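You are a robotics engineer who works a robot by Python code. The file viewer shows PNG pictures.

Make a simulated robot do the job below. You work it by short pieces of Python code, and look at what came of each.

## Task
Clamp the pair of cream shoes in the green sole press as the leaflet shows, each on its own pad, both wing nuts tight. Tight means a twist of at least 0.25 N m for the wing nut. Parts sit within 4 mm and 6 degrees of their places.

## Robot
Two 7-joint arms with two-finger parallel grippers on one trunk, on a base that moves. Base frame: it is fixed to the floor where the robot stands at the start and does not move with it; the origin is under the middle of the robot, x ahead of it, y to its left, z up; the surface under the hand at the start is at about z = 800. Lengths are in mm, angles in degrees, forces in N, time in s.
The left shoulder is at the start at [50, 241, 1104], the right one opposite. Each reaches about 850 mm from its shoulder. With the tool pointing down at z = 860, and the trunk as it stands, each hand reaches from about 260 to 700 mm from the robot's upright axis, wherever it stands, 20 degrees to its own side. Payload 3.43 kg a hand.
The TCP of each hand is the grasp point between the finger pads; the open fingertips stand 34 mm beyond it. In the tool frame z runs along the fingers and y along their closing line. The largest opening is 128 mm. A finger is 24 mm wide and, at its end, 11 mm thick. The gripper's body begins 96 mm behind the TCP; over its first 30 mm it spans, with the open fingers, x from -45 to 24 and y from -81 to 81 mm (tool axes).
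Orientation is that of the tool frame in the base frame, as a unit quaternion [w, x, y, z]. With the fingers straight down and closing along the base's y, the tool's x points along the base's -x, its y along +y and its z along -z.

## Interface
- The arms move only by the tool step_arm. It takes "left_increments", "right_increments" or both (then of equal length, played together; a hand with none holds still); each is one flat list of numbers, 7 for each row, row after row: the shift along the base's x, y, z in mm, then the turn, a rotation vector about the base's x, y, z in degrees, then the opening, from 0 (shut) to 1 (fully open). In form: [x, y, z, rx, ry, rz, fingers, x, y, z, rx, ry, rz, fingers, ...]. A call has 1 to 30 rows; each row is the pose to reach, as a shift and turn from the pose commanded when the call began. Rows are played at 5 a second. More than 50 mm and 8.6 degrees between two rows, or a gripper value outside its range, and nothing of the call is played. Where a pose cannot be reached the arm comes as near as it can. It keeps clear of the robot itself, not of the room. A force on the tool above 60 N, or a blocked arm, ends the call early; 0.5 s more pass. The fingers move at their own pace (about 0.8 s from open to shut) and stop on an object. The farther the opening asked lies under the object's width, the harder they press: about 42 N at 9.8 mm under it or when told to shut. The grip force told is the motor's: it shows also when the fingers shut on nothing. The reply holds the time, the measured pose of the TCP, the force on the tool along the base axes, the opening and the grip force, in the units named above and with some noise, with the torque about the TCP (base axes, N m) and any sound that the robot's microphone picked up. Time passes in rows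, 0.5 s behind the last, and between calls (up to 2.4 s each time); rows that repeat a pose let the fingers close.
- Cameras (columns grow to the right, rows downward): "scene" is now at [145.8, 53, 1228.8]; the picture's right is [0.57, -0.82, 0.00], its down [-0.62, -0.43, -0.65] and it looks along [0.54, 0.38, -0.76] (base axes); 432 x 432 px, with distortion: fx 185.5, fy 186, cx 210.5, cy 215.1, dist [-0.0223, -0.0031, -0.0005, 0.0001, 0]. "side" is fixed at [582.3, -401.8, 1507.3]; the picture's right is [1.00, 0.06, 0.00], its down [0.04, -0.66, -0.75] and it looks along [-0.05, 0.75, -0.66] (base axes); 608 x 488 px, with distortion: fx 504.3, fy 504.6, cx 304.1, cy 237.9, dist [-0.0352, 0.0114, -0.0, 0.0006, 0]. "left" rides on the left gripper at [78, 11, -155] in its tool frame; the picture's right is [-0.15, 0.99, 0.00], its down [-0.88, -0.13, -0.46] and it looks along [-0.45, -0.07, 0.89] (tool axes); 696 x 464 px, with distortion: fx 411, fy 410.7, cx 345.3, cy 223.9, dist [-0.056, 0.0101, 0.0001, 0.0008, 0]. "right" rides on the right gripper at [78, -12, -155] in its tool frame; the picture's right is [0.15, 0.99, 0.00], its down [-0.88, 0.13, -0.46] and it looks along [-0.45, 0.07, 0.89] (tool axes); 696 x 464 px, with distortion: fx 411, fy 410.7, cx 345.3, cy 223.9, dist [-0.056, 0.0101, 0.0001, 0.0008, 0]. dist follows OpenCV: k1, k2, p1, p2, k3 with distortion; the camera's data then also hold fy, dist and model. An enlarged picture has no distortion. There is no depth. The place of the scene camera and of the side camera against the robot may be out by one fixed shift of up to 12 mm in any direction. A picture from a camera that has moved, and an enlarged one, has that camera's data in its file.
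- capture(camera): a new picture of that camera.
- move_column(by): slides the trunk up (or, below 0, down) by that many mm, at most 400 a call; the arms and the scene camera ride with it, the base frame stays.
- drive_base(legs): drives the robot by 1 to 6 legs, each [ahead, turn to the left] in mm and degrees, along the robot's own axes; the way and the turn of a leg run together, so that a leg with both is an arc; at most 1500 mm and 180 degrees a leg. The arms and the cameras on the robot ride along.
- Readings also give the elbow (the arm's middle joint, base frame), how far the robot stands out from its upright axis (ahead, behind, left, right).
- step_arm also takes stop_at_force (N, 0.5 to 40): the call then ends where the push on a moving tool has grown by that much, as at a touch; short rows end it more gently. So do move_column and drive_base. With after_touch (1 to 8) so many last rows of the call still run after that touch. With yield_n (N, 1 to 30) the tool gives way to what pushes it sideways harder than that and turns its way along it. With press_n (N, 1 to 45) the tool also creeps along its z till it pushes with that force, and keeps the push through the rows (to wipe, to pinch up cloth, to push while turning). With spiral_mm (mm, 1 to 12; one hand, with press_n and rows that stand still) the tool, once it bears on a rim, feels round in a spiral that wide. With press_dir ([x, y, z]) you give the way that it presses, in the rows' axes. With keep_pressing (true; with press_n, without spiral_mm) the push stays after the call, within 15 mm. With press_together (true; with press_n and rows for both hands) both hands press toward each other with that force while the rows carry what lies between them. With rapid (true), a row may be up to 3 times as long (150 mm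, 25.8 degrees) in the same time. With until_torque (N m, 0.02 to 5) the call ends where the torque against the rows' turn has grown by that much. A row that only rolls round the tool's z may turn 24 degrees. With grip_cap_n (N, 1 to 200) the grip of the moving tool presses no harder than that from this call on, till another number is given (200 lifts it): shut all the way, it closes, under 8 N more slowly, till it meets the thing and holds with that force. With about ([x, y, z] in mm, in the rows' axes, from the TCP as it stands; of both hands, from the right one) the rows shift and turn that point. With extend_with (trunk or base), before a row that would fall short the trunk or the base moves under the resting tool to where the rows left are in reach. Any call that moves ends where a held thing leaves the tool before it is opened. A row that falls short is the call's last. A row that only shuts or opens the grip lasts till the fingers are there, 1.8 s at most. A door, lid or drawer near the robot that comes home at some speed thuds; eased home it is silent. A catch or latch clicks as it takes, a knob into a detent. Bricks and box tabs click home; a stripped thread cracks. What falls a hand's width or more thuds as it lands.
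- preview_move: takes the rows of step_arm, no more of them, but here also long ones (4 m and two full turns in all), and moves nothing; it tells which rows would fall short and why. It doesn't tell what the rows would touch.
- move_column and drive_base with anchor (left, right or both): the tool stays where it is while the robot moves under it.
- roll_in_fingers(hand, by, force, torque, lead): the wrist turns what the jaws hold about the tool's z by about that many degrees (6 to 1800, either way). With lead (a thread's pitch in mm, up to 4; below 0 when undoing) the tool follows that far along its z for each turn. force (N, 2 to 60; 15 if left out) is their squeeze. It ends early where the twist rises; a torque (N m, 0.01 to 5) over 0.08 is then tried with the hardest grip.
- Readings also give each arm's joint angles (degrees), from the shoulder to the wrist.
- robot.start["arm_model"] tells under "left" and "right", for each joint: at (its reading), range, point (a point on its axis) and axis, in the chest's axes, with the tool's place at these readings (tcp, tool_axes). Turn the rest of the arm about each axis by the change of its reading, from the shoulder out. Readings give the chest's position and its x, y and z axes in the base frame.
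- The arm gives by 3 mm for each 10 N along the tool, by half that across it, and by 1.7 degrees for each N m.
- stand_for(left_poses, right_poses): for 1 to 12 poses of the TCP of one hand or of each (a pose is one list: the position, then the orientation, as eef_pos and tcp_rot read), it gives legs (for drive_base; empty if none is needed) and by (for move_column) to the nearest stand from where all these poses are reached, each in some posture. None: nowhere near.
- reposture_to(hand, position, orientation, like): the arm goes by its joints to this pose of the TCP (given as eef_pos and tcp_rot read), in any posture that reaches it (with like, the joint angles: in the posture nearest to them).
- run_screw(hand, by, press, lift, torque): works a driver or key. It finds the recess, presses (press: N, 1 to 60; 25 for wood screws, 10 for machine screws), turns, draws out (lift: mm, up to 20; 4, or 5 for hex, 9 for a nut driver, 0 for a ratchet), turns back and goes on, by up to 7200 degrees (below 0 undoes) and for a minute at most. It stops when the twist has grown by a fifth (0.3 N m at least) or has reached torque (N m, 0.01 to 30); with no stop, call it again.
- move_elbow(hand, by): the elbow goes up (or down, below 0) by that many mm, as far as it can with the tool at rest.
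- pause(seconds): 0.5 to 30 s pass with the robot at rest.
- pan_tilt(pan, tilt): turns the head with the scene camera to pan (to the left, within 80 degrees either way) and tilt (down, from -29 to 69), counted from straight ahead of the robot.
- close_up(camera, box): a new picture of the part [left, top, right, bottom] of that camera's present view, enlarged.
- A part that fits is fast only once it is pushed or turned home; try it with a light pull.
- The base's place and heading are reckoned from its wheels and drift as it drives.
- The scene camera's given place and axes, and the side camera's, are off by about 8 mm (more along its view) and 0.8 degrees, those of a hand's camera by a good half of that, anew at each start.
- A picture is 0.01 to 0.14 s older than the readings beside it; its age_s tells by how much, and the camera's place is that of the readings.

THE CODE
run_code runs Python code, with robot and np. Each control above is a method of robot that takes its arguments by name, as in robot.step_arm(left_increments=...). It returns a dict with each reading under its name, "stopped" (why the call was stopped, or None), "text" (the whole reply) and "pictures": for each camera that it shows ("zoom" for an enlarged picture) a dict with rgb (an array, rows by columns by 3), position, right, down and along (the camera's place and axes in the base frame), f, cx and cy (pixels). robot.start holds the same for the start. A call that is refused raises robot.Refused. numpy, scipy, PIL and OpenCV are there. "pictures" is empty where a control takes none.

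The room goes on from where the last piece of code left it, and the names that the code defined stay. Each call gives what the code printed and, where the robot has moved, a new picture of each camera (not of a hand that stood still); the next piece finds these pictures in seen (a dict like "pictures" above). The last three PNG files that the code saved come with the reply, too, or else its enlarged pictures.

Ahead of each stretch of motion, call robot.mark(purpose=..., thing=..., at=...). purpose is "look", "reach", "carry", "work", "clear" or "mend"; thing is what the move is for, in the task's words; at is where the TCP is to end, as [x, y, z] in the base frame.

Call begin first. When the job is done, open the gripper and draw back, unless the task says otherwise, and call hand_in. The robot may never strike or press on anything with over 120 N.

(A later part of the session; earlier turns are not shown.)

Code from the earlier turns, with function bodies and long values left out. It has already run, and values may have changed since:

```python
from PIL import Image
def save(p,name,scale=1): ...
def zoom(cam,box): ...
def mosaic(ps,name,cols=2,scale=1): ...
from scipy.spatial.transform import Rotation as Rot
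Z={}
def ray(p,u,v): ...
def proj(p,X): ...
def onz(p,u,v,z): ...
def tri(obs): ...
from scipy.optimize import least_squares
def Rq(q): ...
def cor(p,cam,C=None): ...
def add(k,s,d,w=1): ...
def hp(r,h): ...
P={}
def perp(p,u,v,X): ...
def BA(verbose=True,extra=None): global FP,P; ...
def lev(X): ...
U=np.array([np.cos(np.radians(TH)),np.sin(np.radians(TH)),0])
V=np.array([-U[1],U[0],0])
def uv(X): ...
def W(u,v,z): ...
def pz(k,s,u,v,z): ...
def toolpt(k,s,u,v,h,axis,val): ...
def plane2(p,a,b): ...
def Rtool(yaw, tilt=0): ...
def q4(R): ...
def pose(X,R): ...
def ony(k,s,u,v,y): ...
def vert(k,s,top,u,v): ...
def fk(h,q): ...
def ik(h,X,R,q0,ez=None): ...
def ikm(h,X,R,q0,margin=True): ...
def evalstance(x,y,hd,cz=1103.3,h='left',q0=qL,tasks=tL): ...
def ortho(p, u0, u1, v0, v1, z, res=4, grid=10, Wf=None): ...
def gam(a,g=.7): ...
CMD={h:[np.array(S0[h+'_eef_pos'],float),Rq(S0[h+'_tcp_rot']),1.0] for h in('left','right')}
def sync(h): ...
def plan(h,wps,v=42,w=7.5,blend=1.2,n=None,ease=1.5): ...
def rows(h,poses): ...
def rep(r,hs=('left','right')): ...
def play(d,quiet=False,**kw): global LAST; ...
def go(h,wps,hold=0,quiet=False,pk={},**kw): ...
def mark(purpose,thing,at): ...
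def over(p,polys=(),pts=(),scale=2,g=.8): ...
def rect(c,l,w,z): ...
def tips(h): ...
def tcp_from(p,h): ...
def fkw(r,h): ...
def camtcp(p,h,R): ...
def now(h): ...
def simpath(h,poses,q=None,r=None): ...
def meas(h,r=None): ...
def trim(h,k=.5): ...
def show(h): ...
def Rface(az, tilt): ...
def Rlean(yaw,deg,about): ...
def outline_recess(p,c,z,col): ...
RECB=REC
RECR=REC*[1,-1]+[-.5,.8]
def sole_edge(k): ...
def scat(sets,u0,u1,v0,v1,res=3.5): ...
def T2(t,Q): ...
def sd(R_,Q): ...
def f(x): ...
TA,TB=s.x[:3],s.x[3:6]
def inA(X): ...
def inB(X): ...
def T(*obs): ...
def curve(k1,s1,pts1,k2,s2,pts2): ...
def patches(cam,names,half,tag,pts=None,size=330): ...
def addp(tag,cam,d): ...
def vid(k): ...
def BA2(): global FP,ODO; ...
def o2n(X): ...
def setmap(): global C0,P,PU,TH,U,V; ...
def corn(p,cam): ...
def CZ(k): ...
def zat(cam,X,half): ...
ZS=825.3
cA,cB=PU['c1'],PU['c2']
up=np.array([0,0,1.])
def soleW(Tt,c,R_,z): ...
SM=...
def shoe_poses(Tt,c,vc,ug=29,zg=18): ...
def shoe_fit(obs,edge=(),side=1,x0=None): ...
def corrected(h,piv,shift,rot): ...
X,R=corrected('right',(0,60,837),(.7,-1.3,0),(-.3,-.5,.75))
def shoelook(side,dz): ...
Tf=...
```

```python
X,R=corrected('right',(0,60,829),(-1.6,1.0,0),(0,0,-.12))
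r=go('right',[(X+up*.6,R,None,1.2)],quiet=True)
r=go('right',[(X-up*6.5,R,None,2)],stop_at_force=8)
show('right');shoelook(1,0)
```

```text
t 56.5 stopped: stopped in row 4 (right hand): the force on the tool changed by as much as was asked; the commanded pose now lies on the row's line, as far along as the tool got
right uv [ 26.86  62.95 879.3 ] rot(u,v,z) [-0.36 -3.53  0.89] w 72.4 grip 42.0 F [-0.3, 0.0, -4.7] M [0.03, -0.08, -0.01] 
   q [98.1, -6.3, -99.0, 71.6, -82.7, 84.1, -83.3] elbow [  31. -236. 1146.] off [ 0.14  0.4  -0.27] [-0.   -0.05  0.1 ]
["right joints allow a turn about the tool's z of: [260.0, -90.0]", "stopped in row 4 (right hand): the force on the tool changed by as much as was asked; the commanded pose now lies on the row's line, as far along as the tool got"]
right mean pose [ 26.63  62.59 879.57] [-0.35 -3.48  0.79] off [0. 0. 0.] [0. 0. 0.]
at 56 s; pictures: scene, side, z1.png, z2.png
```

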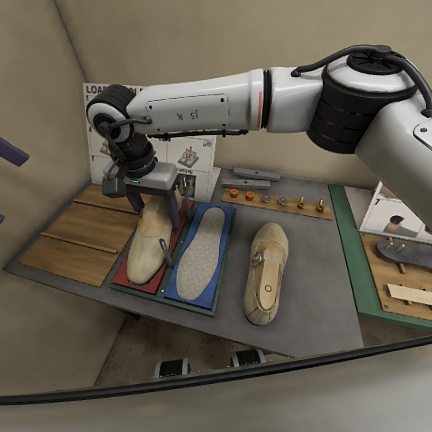

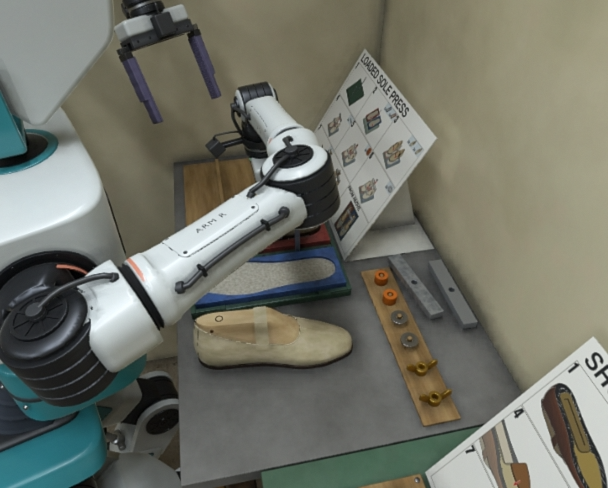

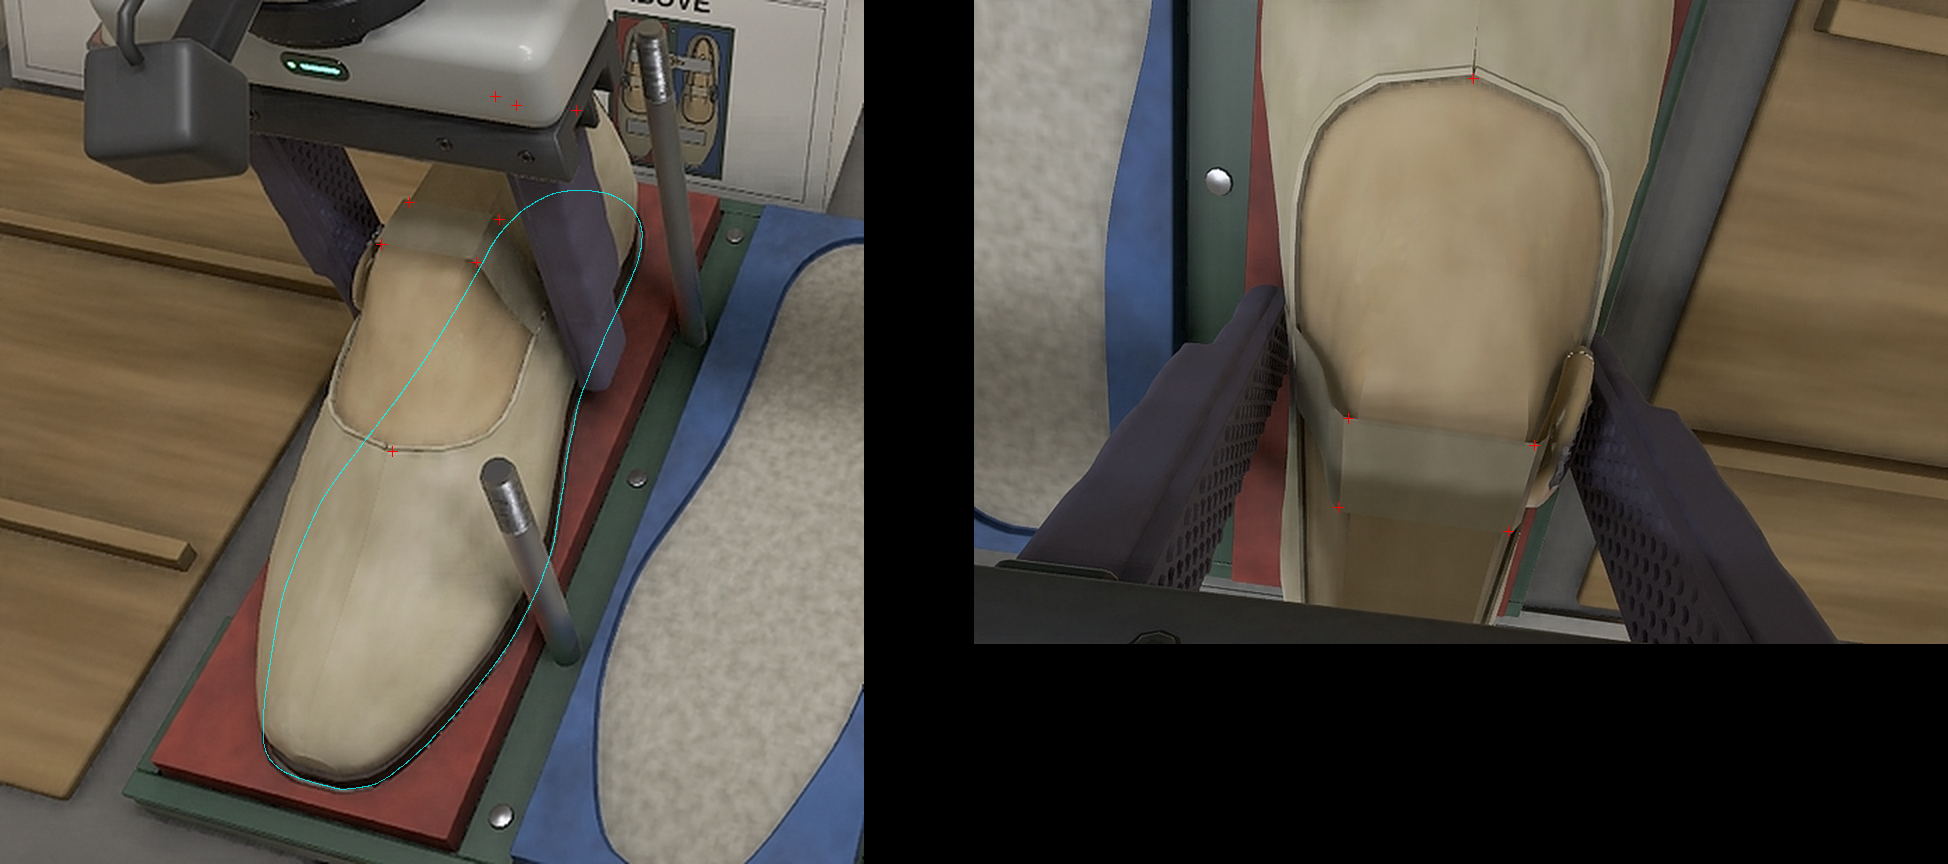

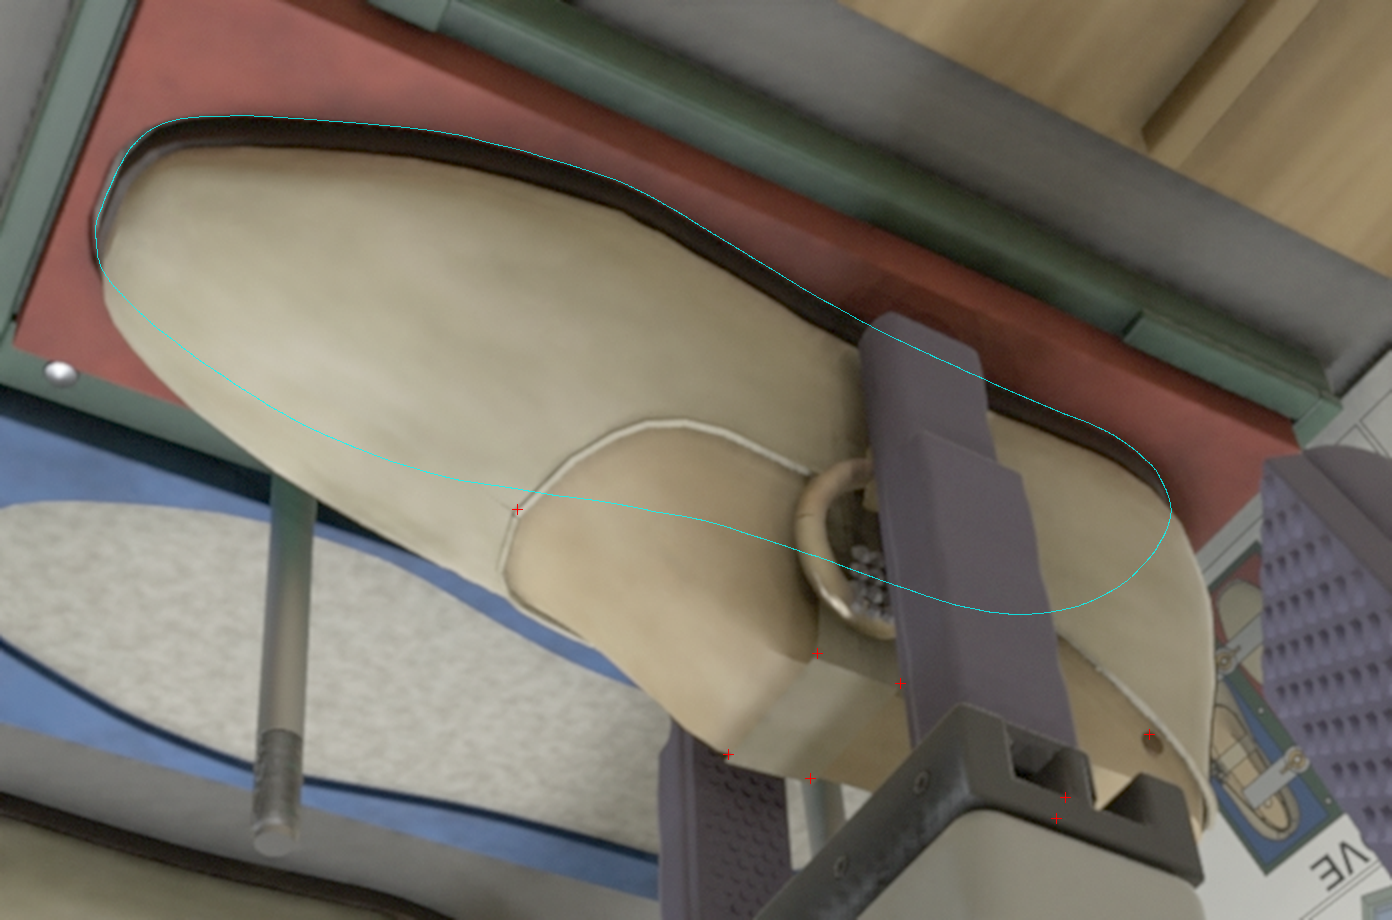

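```python
x,Tf=shoe_fit([('c_1',2,'v',387,448),('c_1',2,'fo',377,242),('c_1',2,'fi',472,259),('c_1',2,'ri',497,215),('c_1',2,'ro',406,199),
 ('r_1',1.4,'v',1476-974,71),('r_1',1.4,'fi',1346-974,419),('r_1',1.4,'fo',1539-974,444),
 ('l_1',2,'v',514,513),('l_1',2,'ho',1153,742),('l_1',2,'fi',726,759),('l_1',2,'fo',815,659)])
Z['c_2']=zat('scene',W(-95,55,830),30);Z['c_3']=zat('scene',W(70,35,830),25);Z['l_2']=zat('left',W(-100,75,830),58);Z['l_3']=zat('left',W(95,90,830),58);Z['s_2']=zat('side',W(90,35,830),45)
mosaic([gam(Z[k]['rgb'],.55) for k in('c_2','c_3')],'z1.png',scale=2);mosaic([gam(Z[k]['rgb'],.5) for k in('l_2','l_3')],'z2.png',scale=1.3)
```

```text
shift [ -0.59   0.74 827.58] rot(u,v,z) [ 0.28 -0.31  0.16] res [-0.4 -0.5  0.  -0.  -0.3 -0.4  0.3 -0.4  0.4 -0.1 -0.2 -0.7 -0.6 -0.2 -0.1 -0.7 -0.2 -0.3  0.5  0.1 -0.  -0.3  0.1 -0.3]
toe [ -0.57   0.37 826.84] heel [ -0.6    1.11 828.28]
at 56 s; pictures: z1.png, z2.png
```

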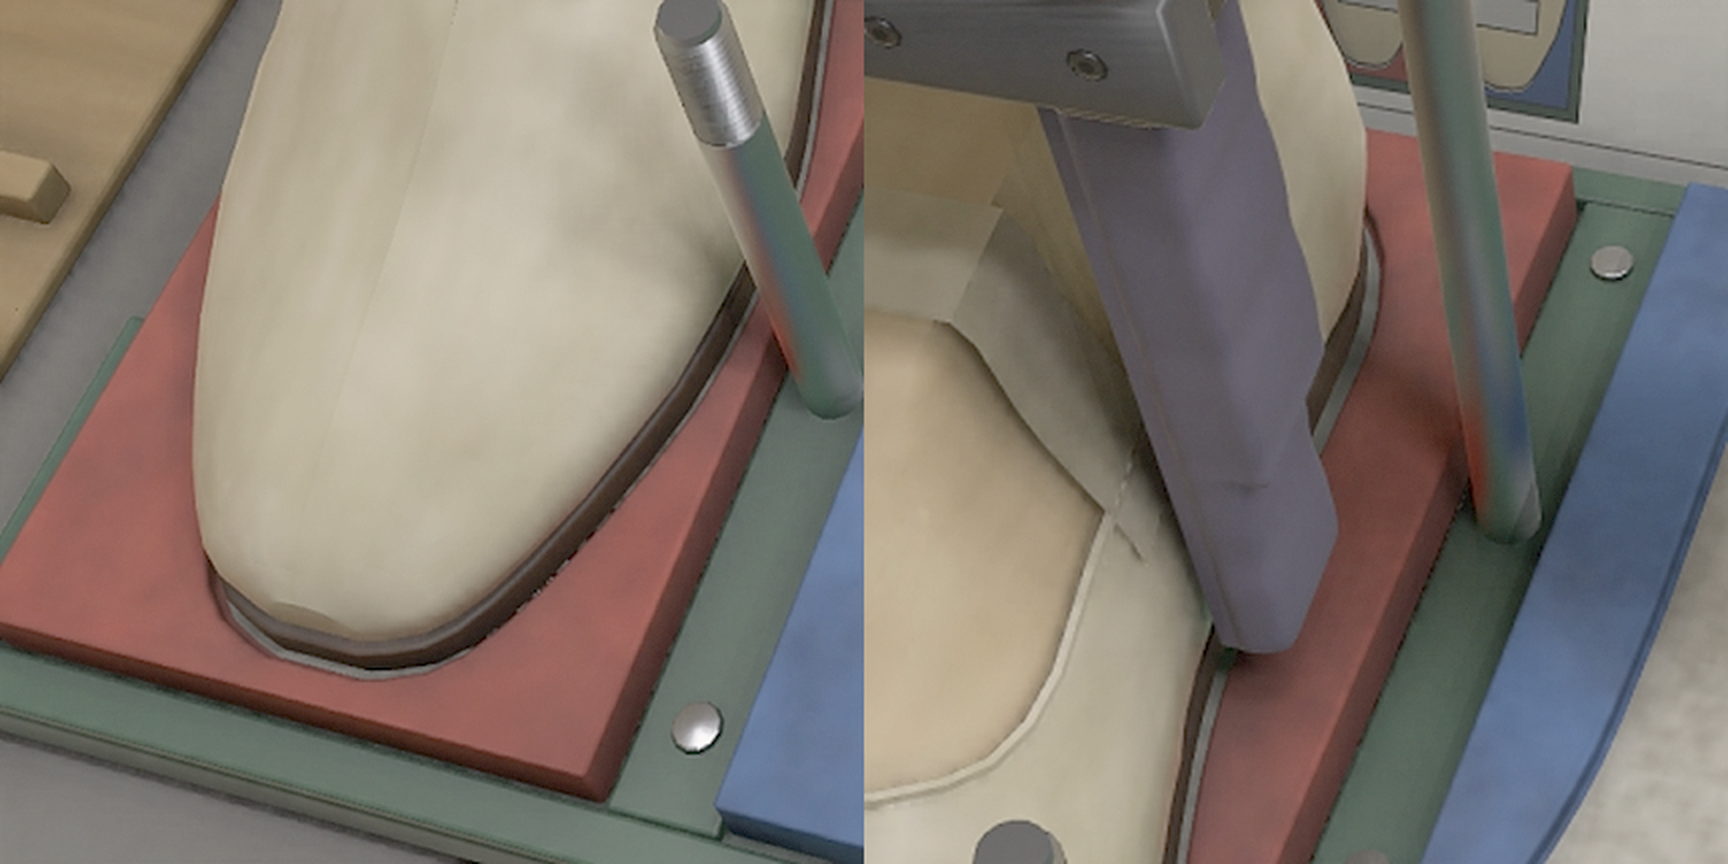

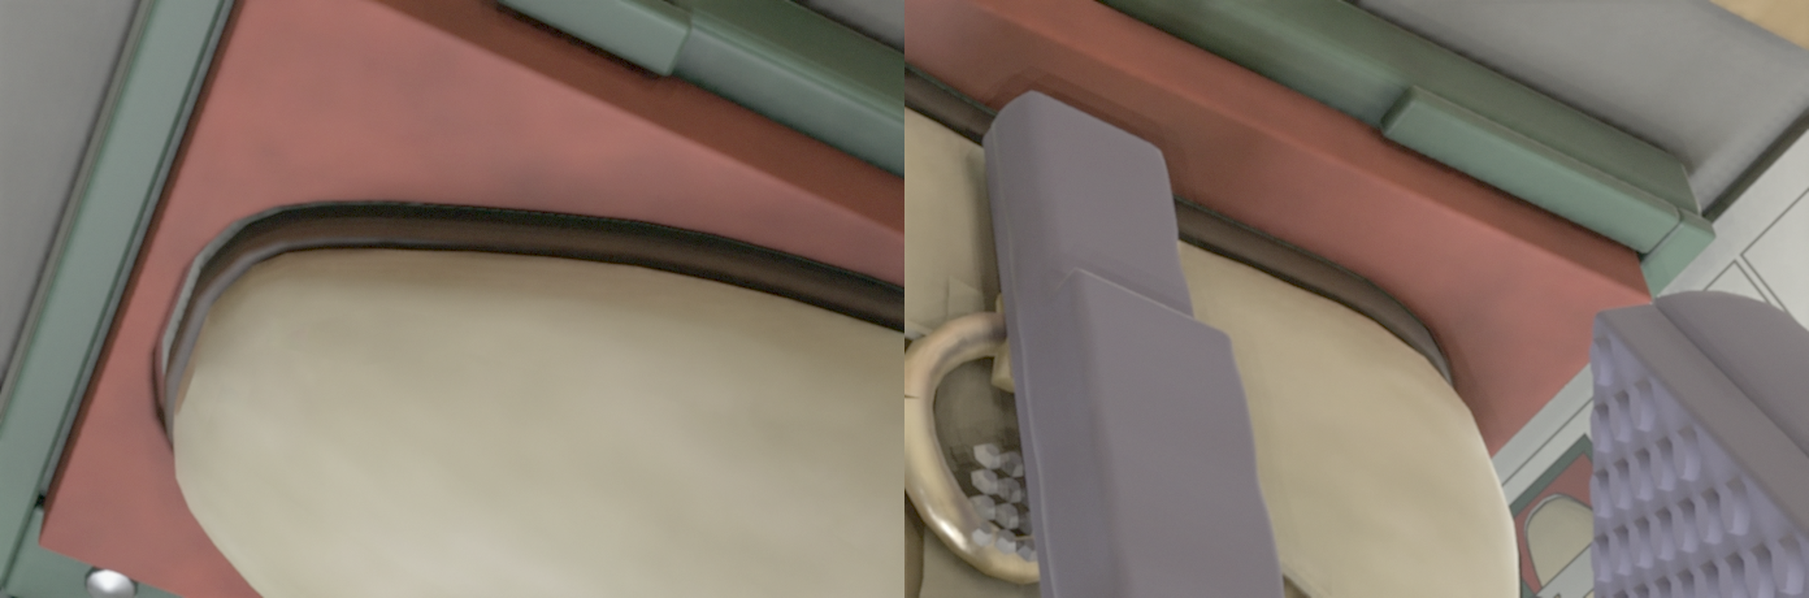

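```python
mark('work','cream shoe, pressed home on the red pad',CMD['right'][0]-up*4)
r=go('right',[(CMD['right'][0]-up*4.5-V*.3,None,None,1.5)],hold=2)
show('right');shoelook(1,0)
Z['c_2']=zat('scene',W(-95,55,830),30);Z['c_3']=zat('scene',W(70,35,830),25)
mosaic([gam(Z[k]['rgb'],.55) for k in('c_2','c_3')],'z3.png',scale=2)
```

```text
t 57.9 stopped: None
right uv [ 27.65  63.56 877.6 ] rot(u,v,z) [-0.2  -3.21  0.78] w 72.4 grip 42.0 F [0.9, 0.4, 2.0] M [0.03, 0.23, -0.02] 
   q [97.7, -6.1, -99.0, 71.6, -82.7, 83.8, -83.5] elbow [  30. -233. 1145.] off [0.66 1.49 2.53] [ 0.07  0.3  -0.01]
["right joints allow a turn about the tool's z of: [260.0, -90.0]"]
right mean pose [ 26.65  63.53 877.68] [-0.16 -3.14  0.74] off [0.02 1.24 2.6 ] [ 0.09  0.38 -0.04]
at 58 s; pictures: scene, side, z1.png, z2.png, z3.png
```

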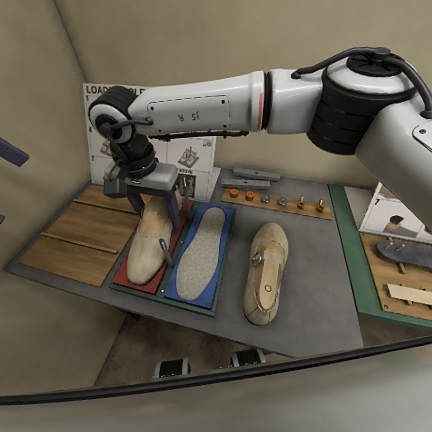

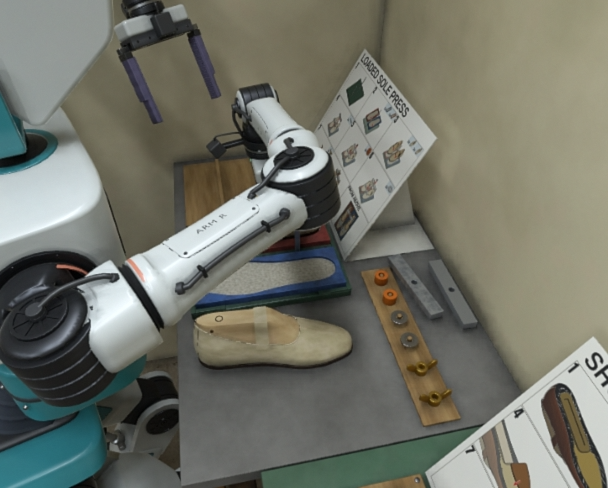

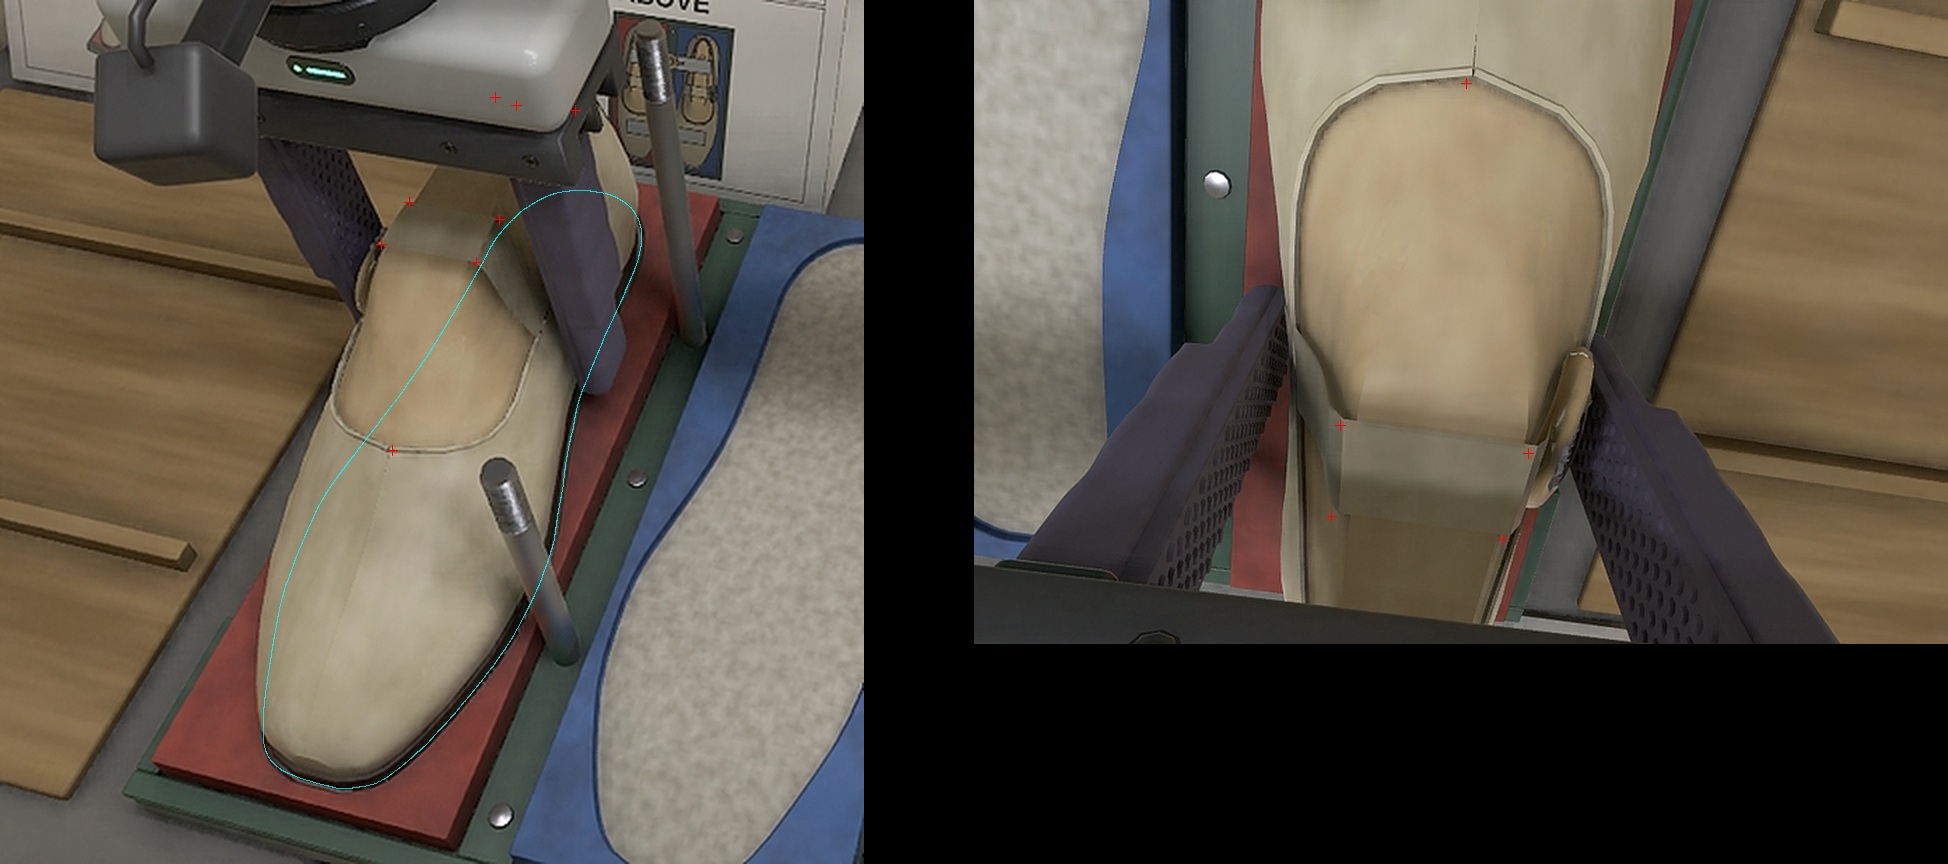

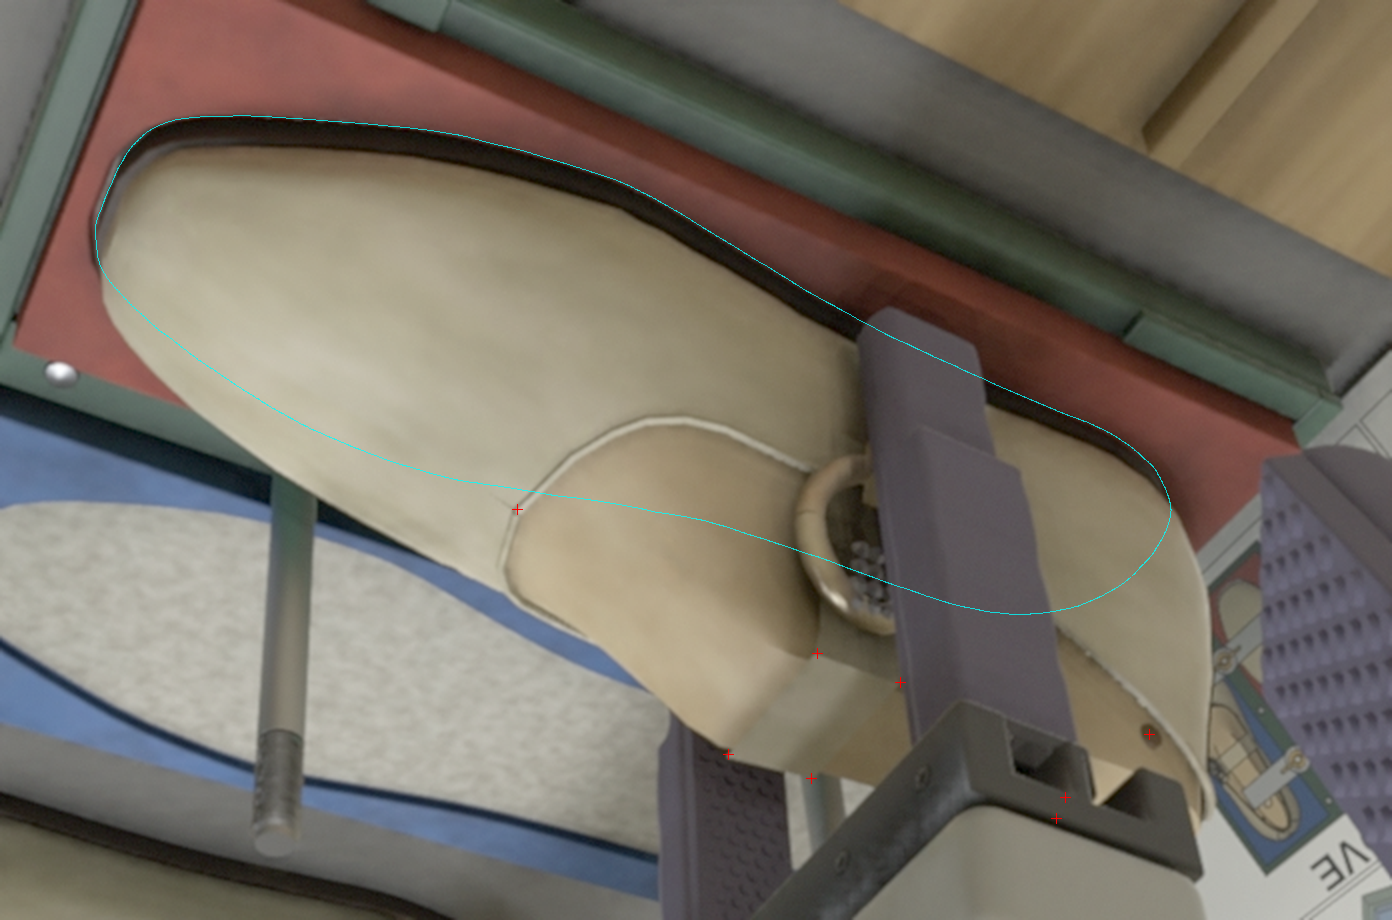

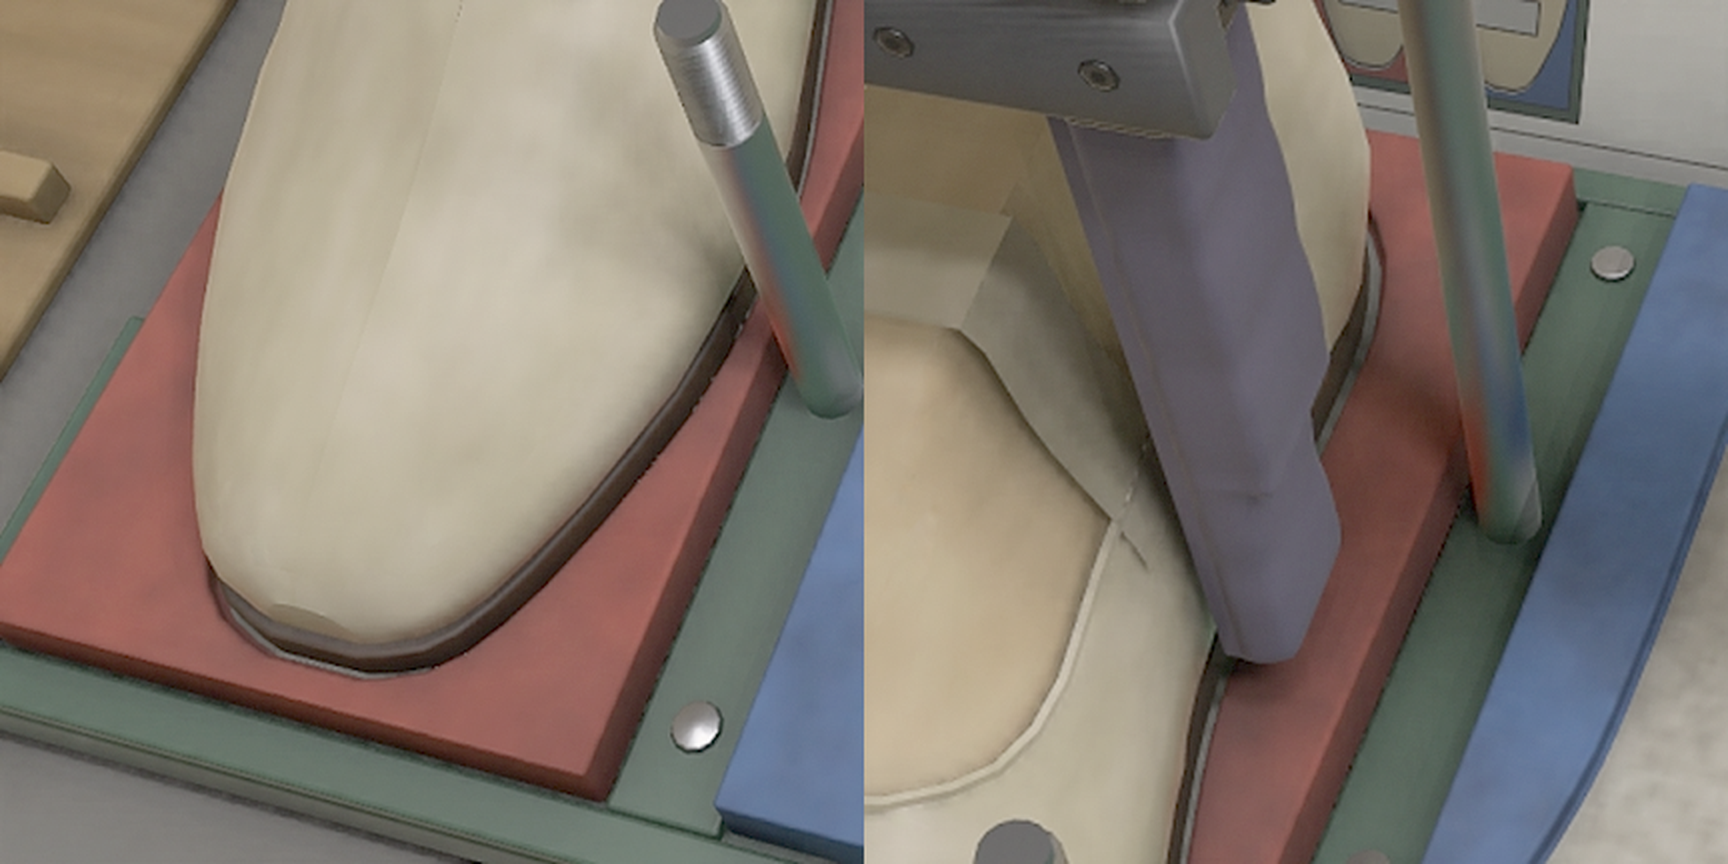

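```python
mark('clear','cream shoe on the red pad',CMD['right'][0]+up*120)
r=go('right',[(CMD['right'][0]+up*2,None,.66)],quiet=True)
c=uv(CMD['right'][0])
pickA,placeA=shoe_poses(TA,cA,-61.7);print(uv(pickA[0]))
def Ryaw(R,d): return Rot.from_euler('z',d,degrees=True)*R
Rm=CMD['right'][1]
mark('reach','cream shoe for the blue pad',pickA[0])
a=plan('right',[(W(c[0],c[1],975),None,None,35),(W(10,30,1025),Ryaw(Rm,-25),None),(W(-20,-90,1025),Ryaw(Rm,-100),.72),(pickA[0]+up*110,pickA[1]),(pickA[0]+up*88,None,None,22)],w=8.3)
sp=simpath('right',a);print(len(a),np.array([s[0] for s in sp]).min(0).round(),np.array([s[0] for s in sp]).max(0).round(),max(s[1] for s in sp))
t=robot.preview_move(right_increments=rows('right',a[:30]))['text'];print(t)
if t.startswith('every'): r=play({'right':a});show('right')
Z['r_1']=zoom('right',[100,0,600,360]);Z['c_1']=zat('scene',W(-20,-208,850),70);Z['c_2']=zat('scene',W(0,60,870),62)
pts=[P[n] for n in('c1','s1a','s1b','s1c','s1d','v1')]+tips('right');M=[W(*(np.array(SM[n])+[0,0,ZS])) for n in SM]
mosaic([over(CZ('r_1'),[],pts,1.3),over(CZ('c_2'),[[W(*q,829) for q in RECR[::10]]],M,2)],'z1.png')
```

```text
[ -38.59 -208.72  851.95]
28 [  98.   -6. -117.   69.  -83.   71.  -85.] [134.  40. -87. 132. -55.  99. 105.] 5.510655687060492e-06
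right hand would fall short: row 26, 27, 28 (row 26: joint 6, 7 at its end (1 is at the shoulder); short by 3.0 mm and 70.0 degrees; another posture of the arm reaches the last pose; with extend_with the robot looks for a place from which the rows are in reach)
at 59 s; pictures: scene, right, side, z1.png
```

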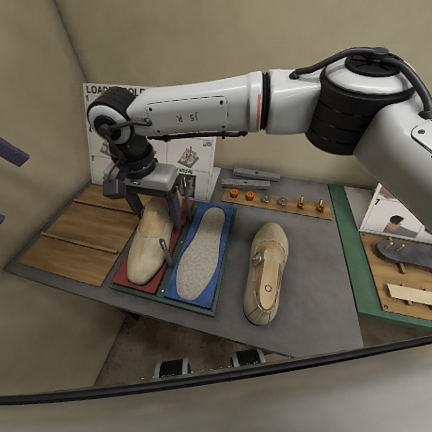

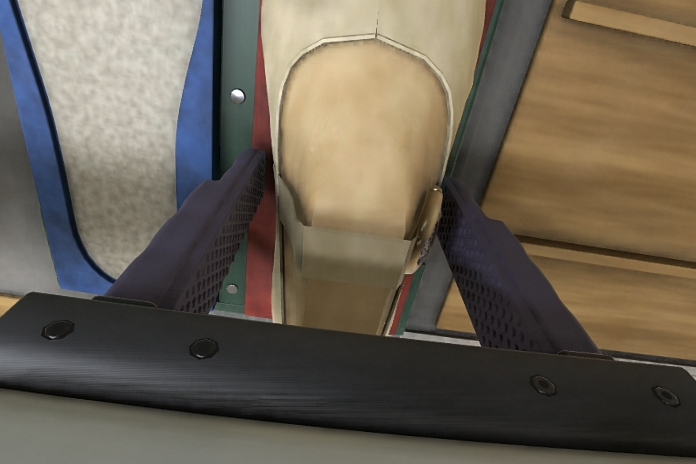

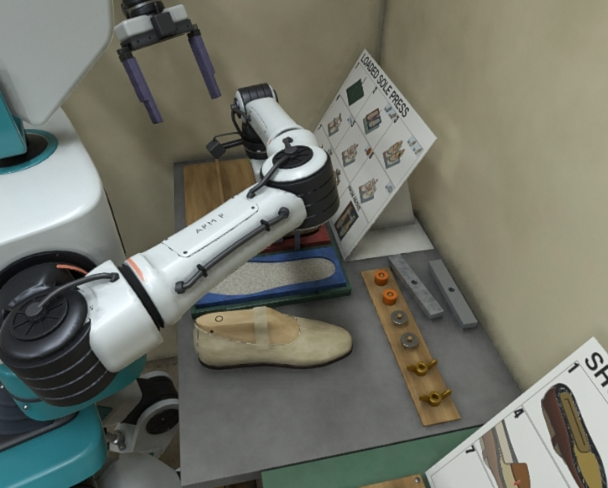

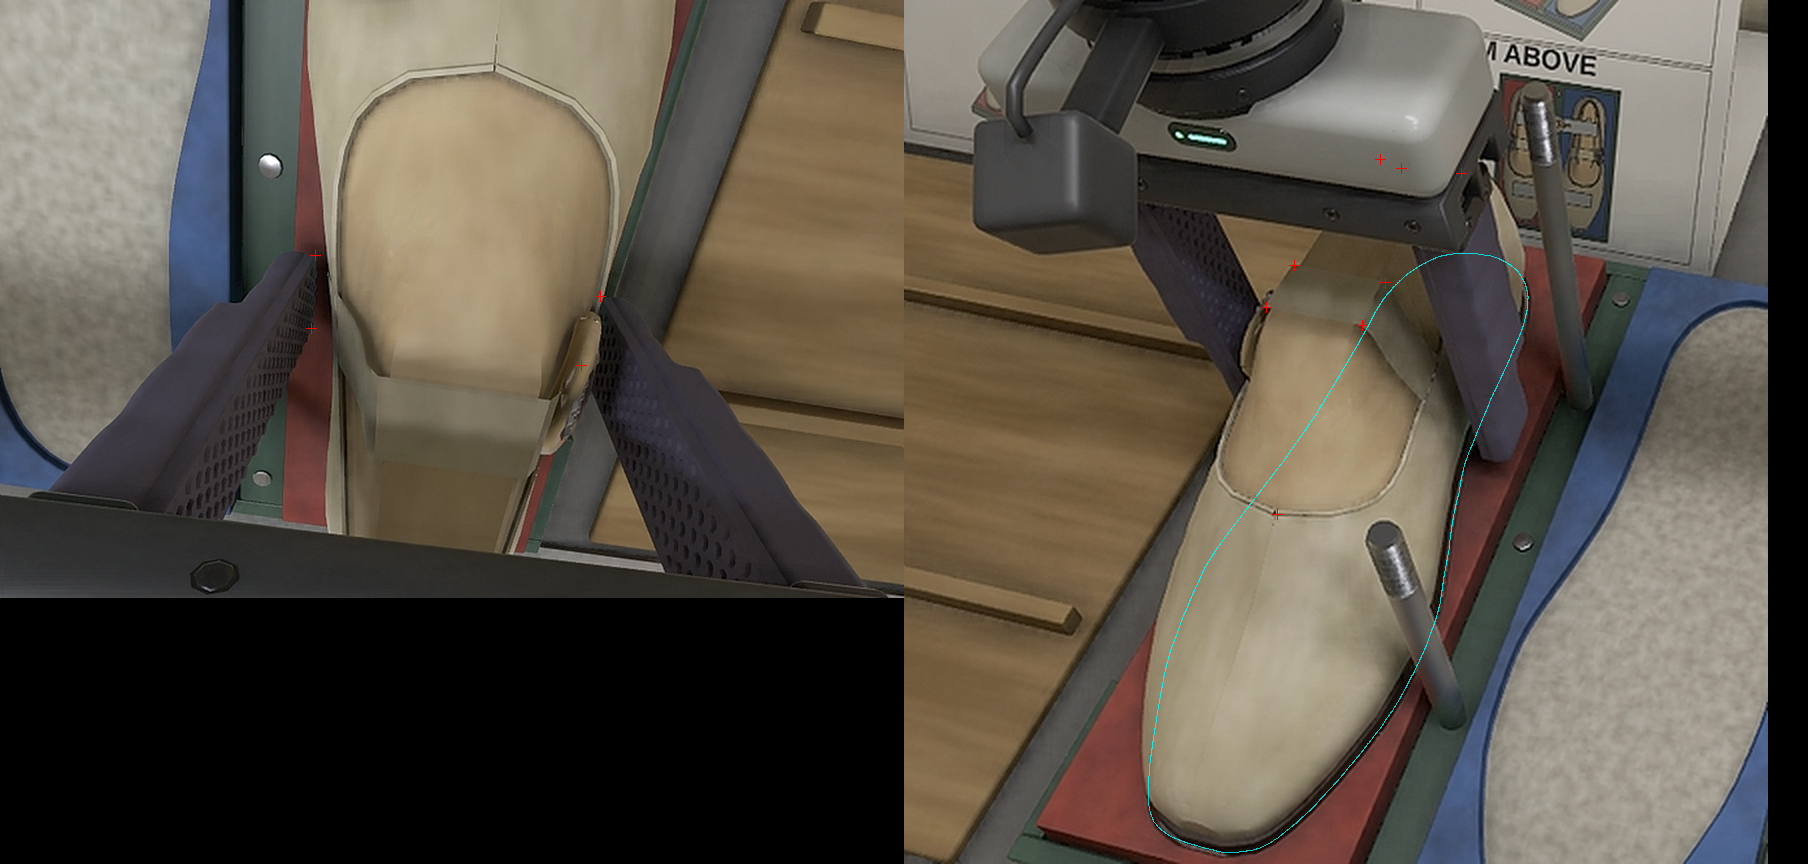

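```python
def rows(h,poses):
    p0,R0,_=CMD[h];o=[];prev=np.zeros(3)
    for p,R,g in poses:
        rv=np.degrees((R*R0.inv()).as_rotvec());n=np.linalg.norm(rv)
        if n>1e-6:
            alt=rv*(1-360/n)
            if np.linalg.norm(alt-prev)<np.linalg.norm(rv-prev): rv=alt
        prev=rv;o+=list(p-p0)+list(rv)+[g]
    return [float(a) for a in o]
t=robot.preview_move(right_increments=rows('right',a[:30]))['text'];print(t)
if t.startswith('every'):
    r=play({'right':a});show('right')
    Z['r_1']=zoom('right',[100,0,600,360]);Z['c_2']=zat('scene',W(0,-100,870),120)
    pts=[P[n] for n in('c1','s1a','s1b','s1c','s1d','v1')]+tips('right')
    mosaic([over(CZ('r_1'),[],pts,1.3),over(CZ('c_2'),[],M+pts,1.8)],'z1.png')
```

```text
every row is in reach
t 65.3 stopped: None
right uv [ -39.11 -208.88  940.  ] rot(u,v,z) [  4.82   0.24 175.41] w 92.1 grip 0.1 F [0.0, 0.9, -0.5] M [0.02, 0.0, 0.0] 
   q [132.4, 38.8, -118.8, 131.6, -61.3, 69.7, 103.7] elbow [   8. -492. 1264.] off [-0.46 -0.3   0.05] [-0.3   0.08 -0.06]
["right joints allow a turn about the tool's z of: [90.0, -280.0]"]
right mean pose [ -39.14 -209.52  941.08] [  4.84   0.19 175.35] off [-0.56 -0.8   1.13] [-0.27  0.1  -0.12]
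at 65 s; pictures: scene, right, side, z1.png
```

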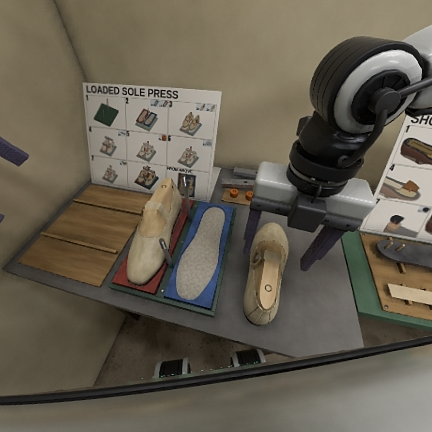

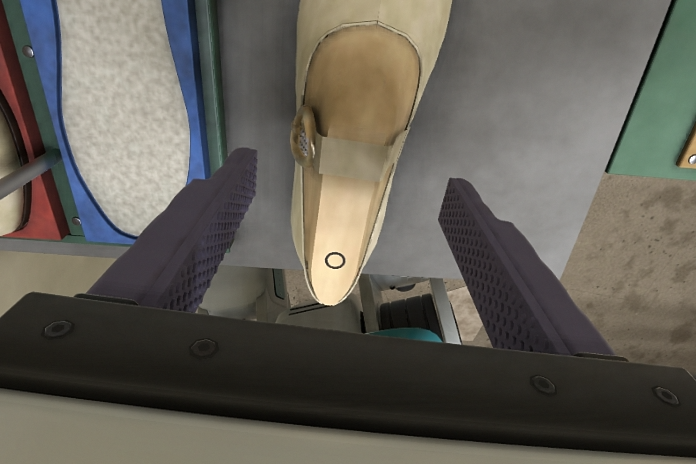

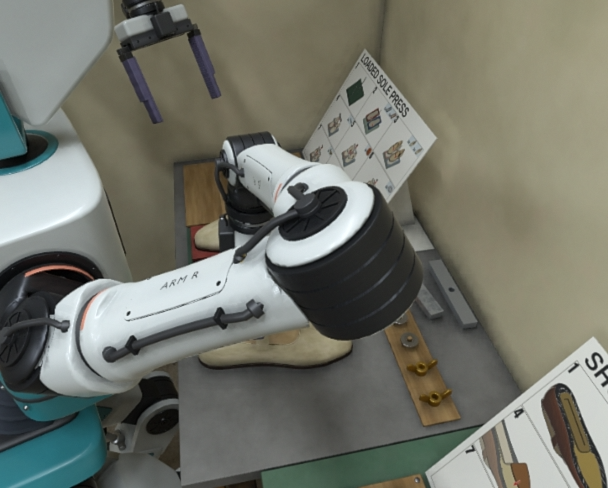

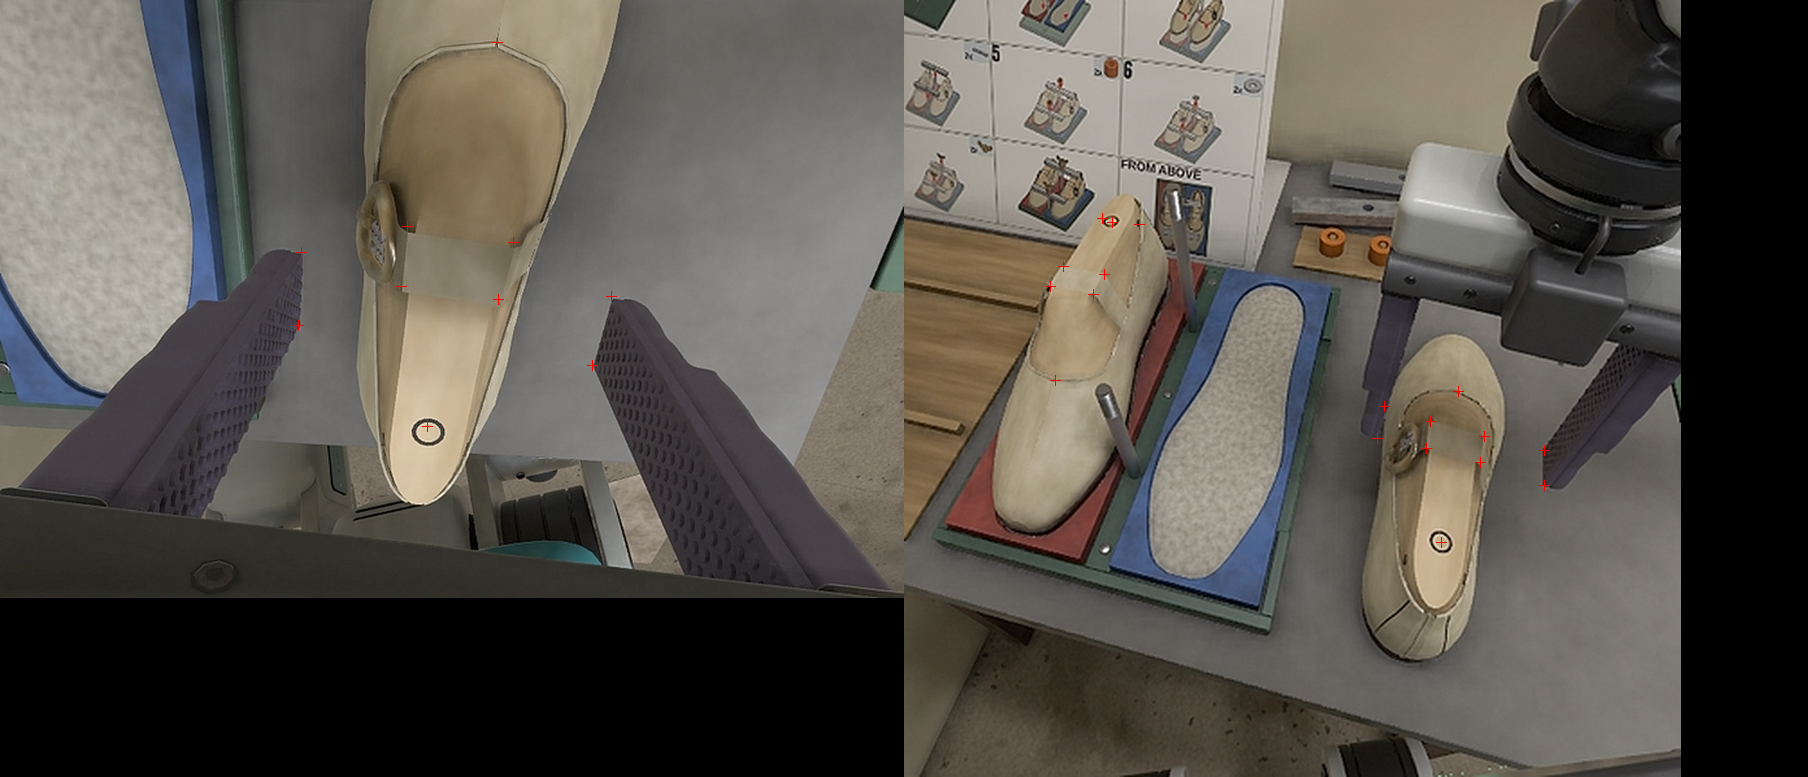

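```python
trim('right',.5)
a=plan('right',[(pickA[0],pickA[1],.70,22)]);t=robot.preview_move(right_increments=rows('right',a))['text'];print(t)
assert t.startswith('every')
r=play({'right':a},quiet=True);print(r['stopped'],r['right_force'])
r=go('right',[(None,None,.3)],hold=1)
GA=show('right');Z['r_g0']=zoom('right',[200,20,540,360])
mark('carry','cream shoe',placeA[0])
r=go('right',[(CMD['right'][0]+up*25,None,None,12)]);show('right');Z['r_g1']=zoom('right',[200,20,540,360])
mosaic([gam(Z['r_g0']['rgb']),gam(Z['r_g1']['rgb'])],'z1.png',scale=1.2)
```

```text
every row is in reach
None [0.4, 0.7, 0.8]
t 68.7 stopped: None
right uv [ -38.76 -208.36  849.6 ] rot(u,v,z) [  4.75  -0.28 175.41] w 72.5 grip 41.9 F [-0.7, -0.6, -0.8] M [0.1, -0.2, -0.08] 
   q [122.0, 34.4, -128.0, 133.4, -78.6, 58.3, 111.2] elbow [  35. -461. 1233.] off [-0.26  0.3  -2.35] [ 0.04  0.11 -0.07]
["right joints allow a turn about the tool's z of: [70.0, -280.0]"]
right mean pose [ -38.69 -208.68  850.76] [  4.69  -0.24 175.35] off [-0.1   0.03 -1.2 ] [ 0.02  0.07 -0.13]
t 69.8 stopped: None
right uv [ -38.17 -207.69  876.6 ] rot(u,v,z) [  4.93  -0.31 175.63] w 72.5 grip 41.9 F [-1.0, 0.3, -5.1] M [-0.04, 0.05, 0.01] 
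   q [124.9, 36.0, -125.2, 133.5, -73.6, 61.5, 108.9] elbow [  30. -470. 1245.] off [ 0.14  1.1  -0.35] [0.04 0.23 0.16]
["right joints allow a turn about the tool's z of: [80.0, -280.0]"]
right mean pose [ -38.22 -208.33  876.53] [  4.85  -0.21 175.49] off [ 0.37  0.39 -0.42] [-0.02  0.17  0.01]
at 70 s; pictures: scene, right, side, z1.png
```

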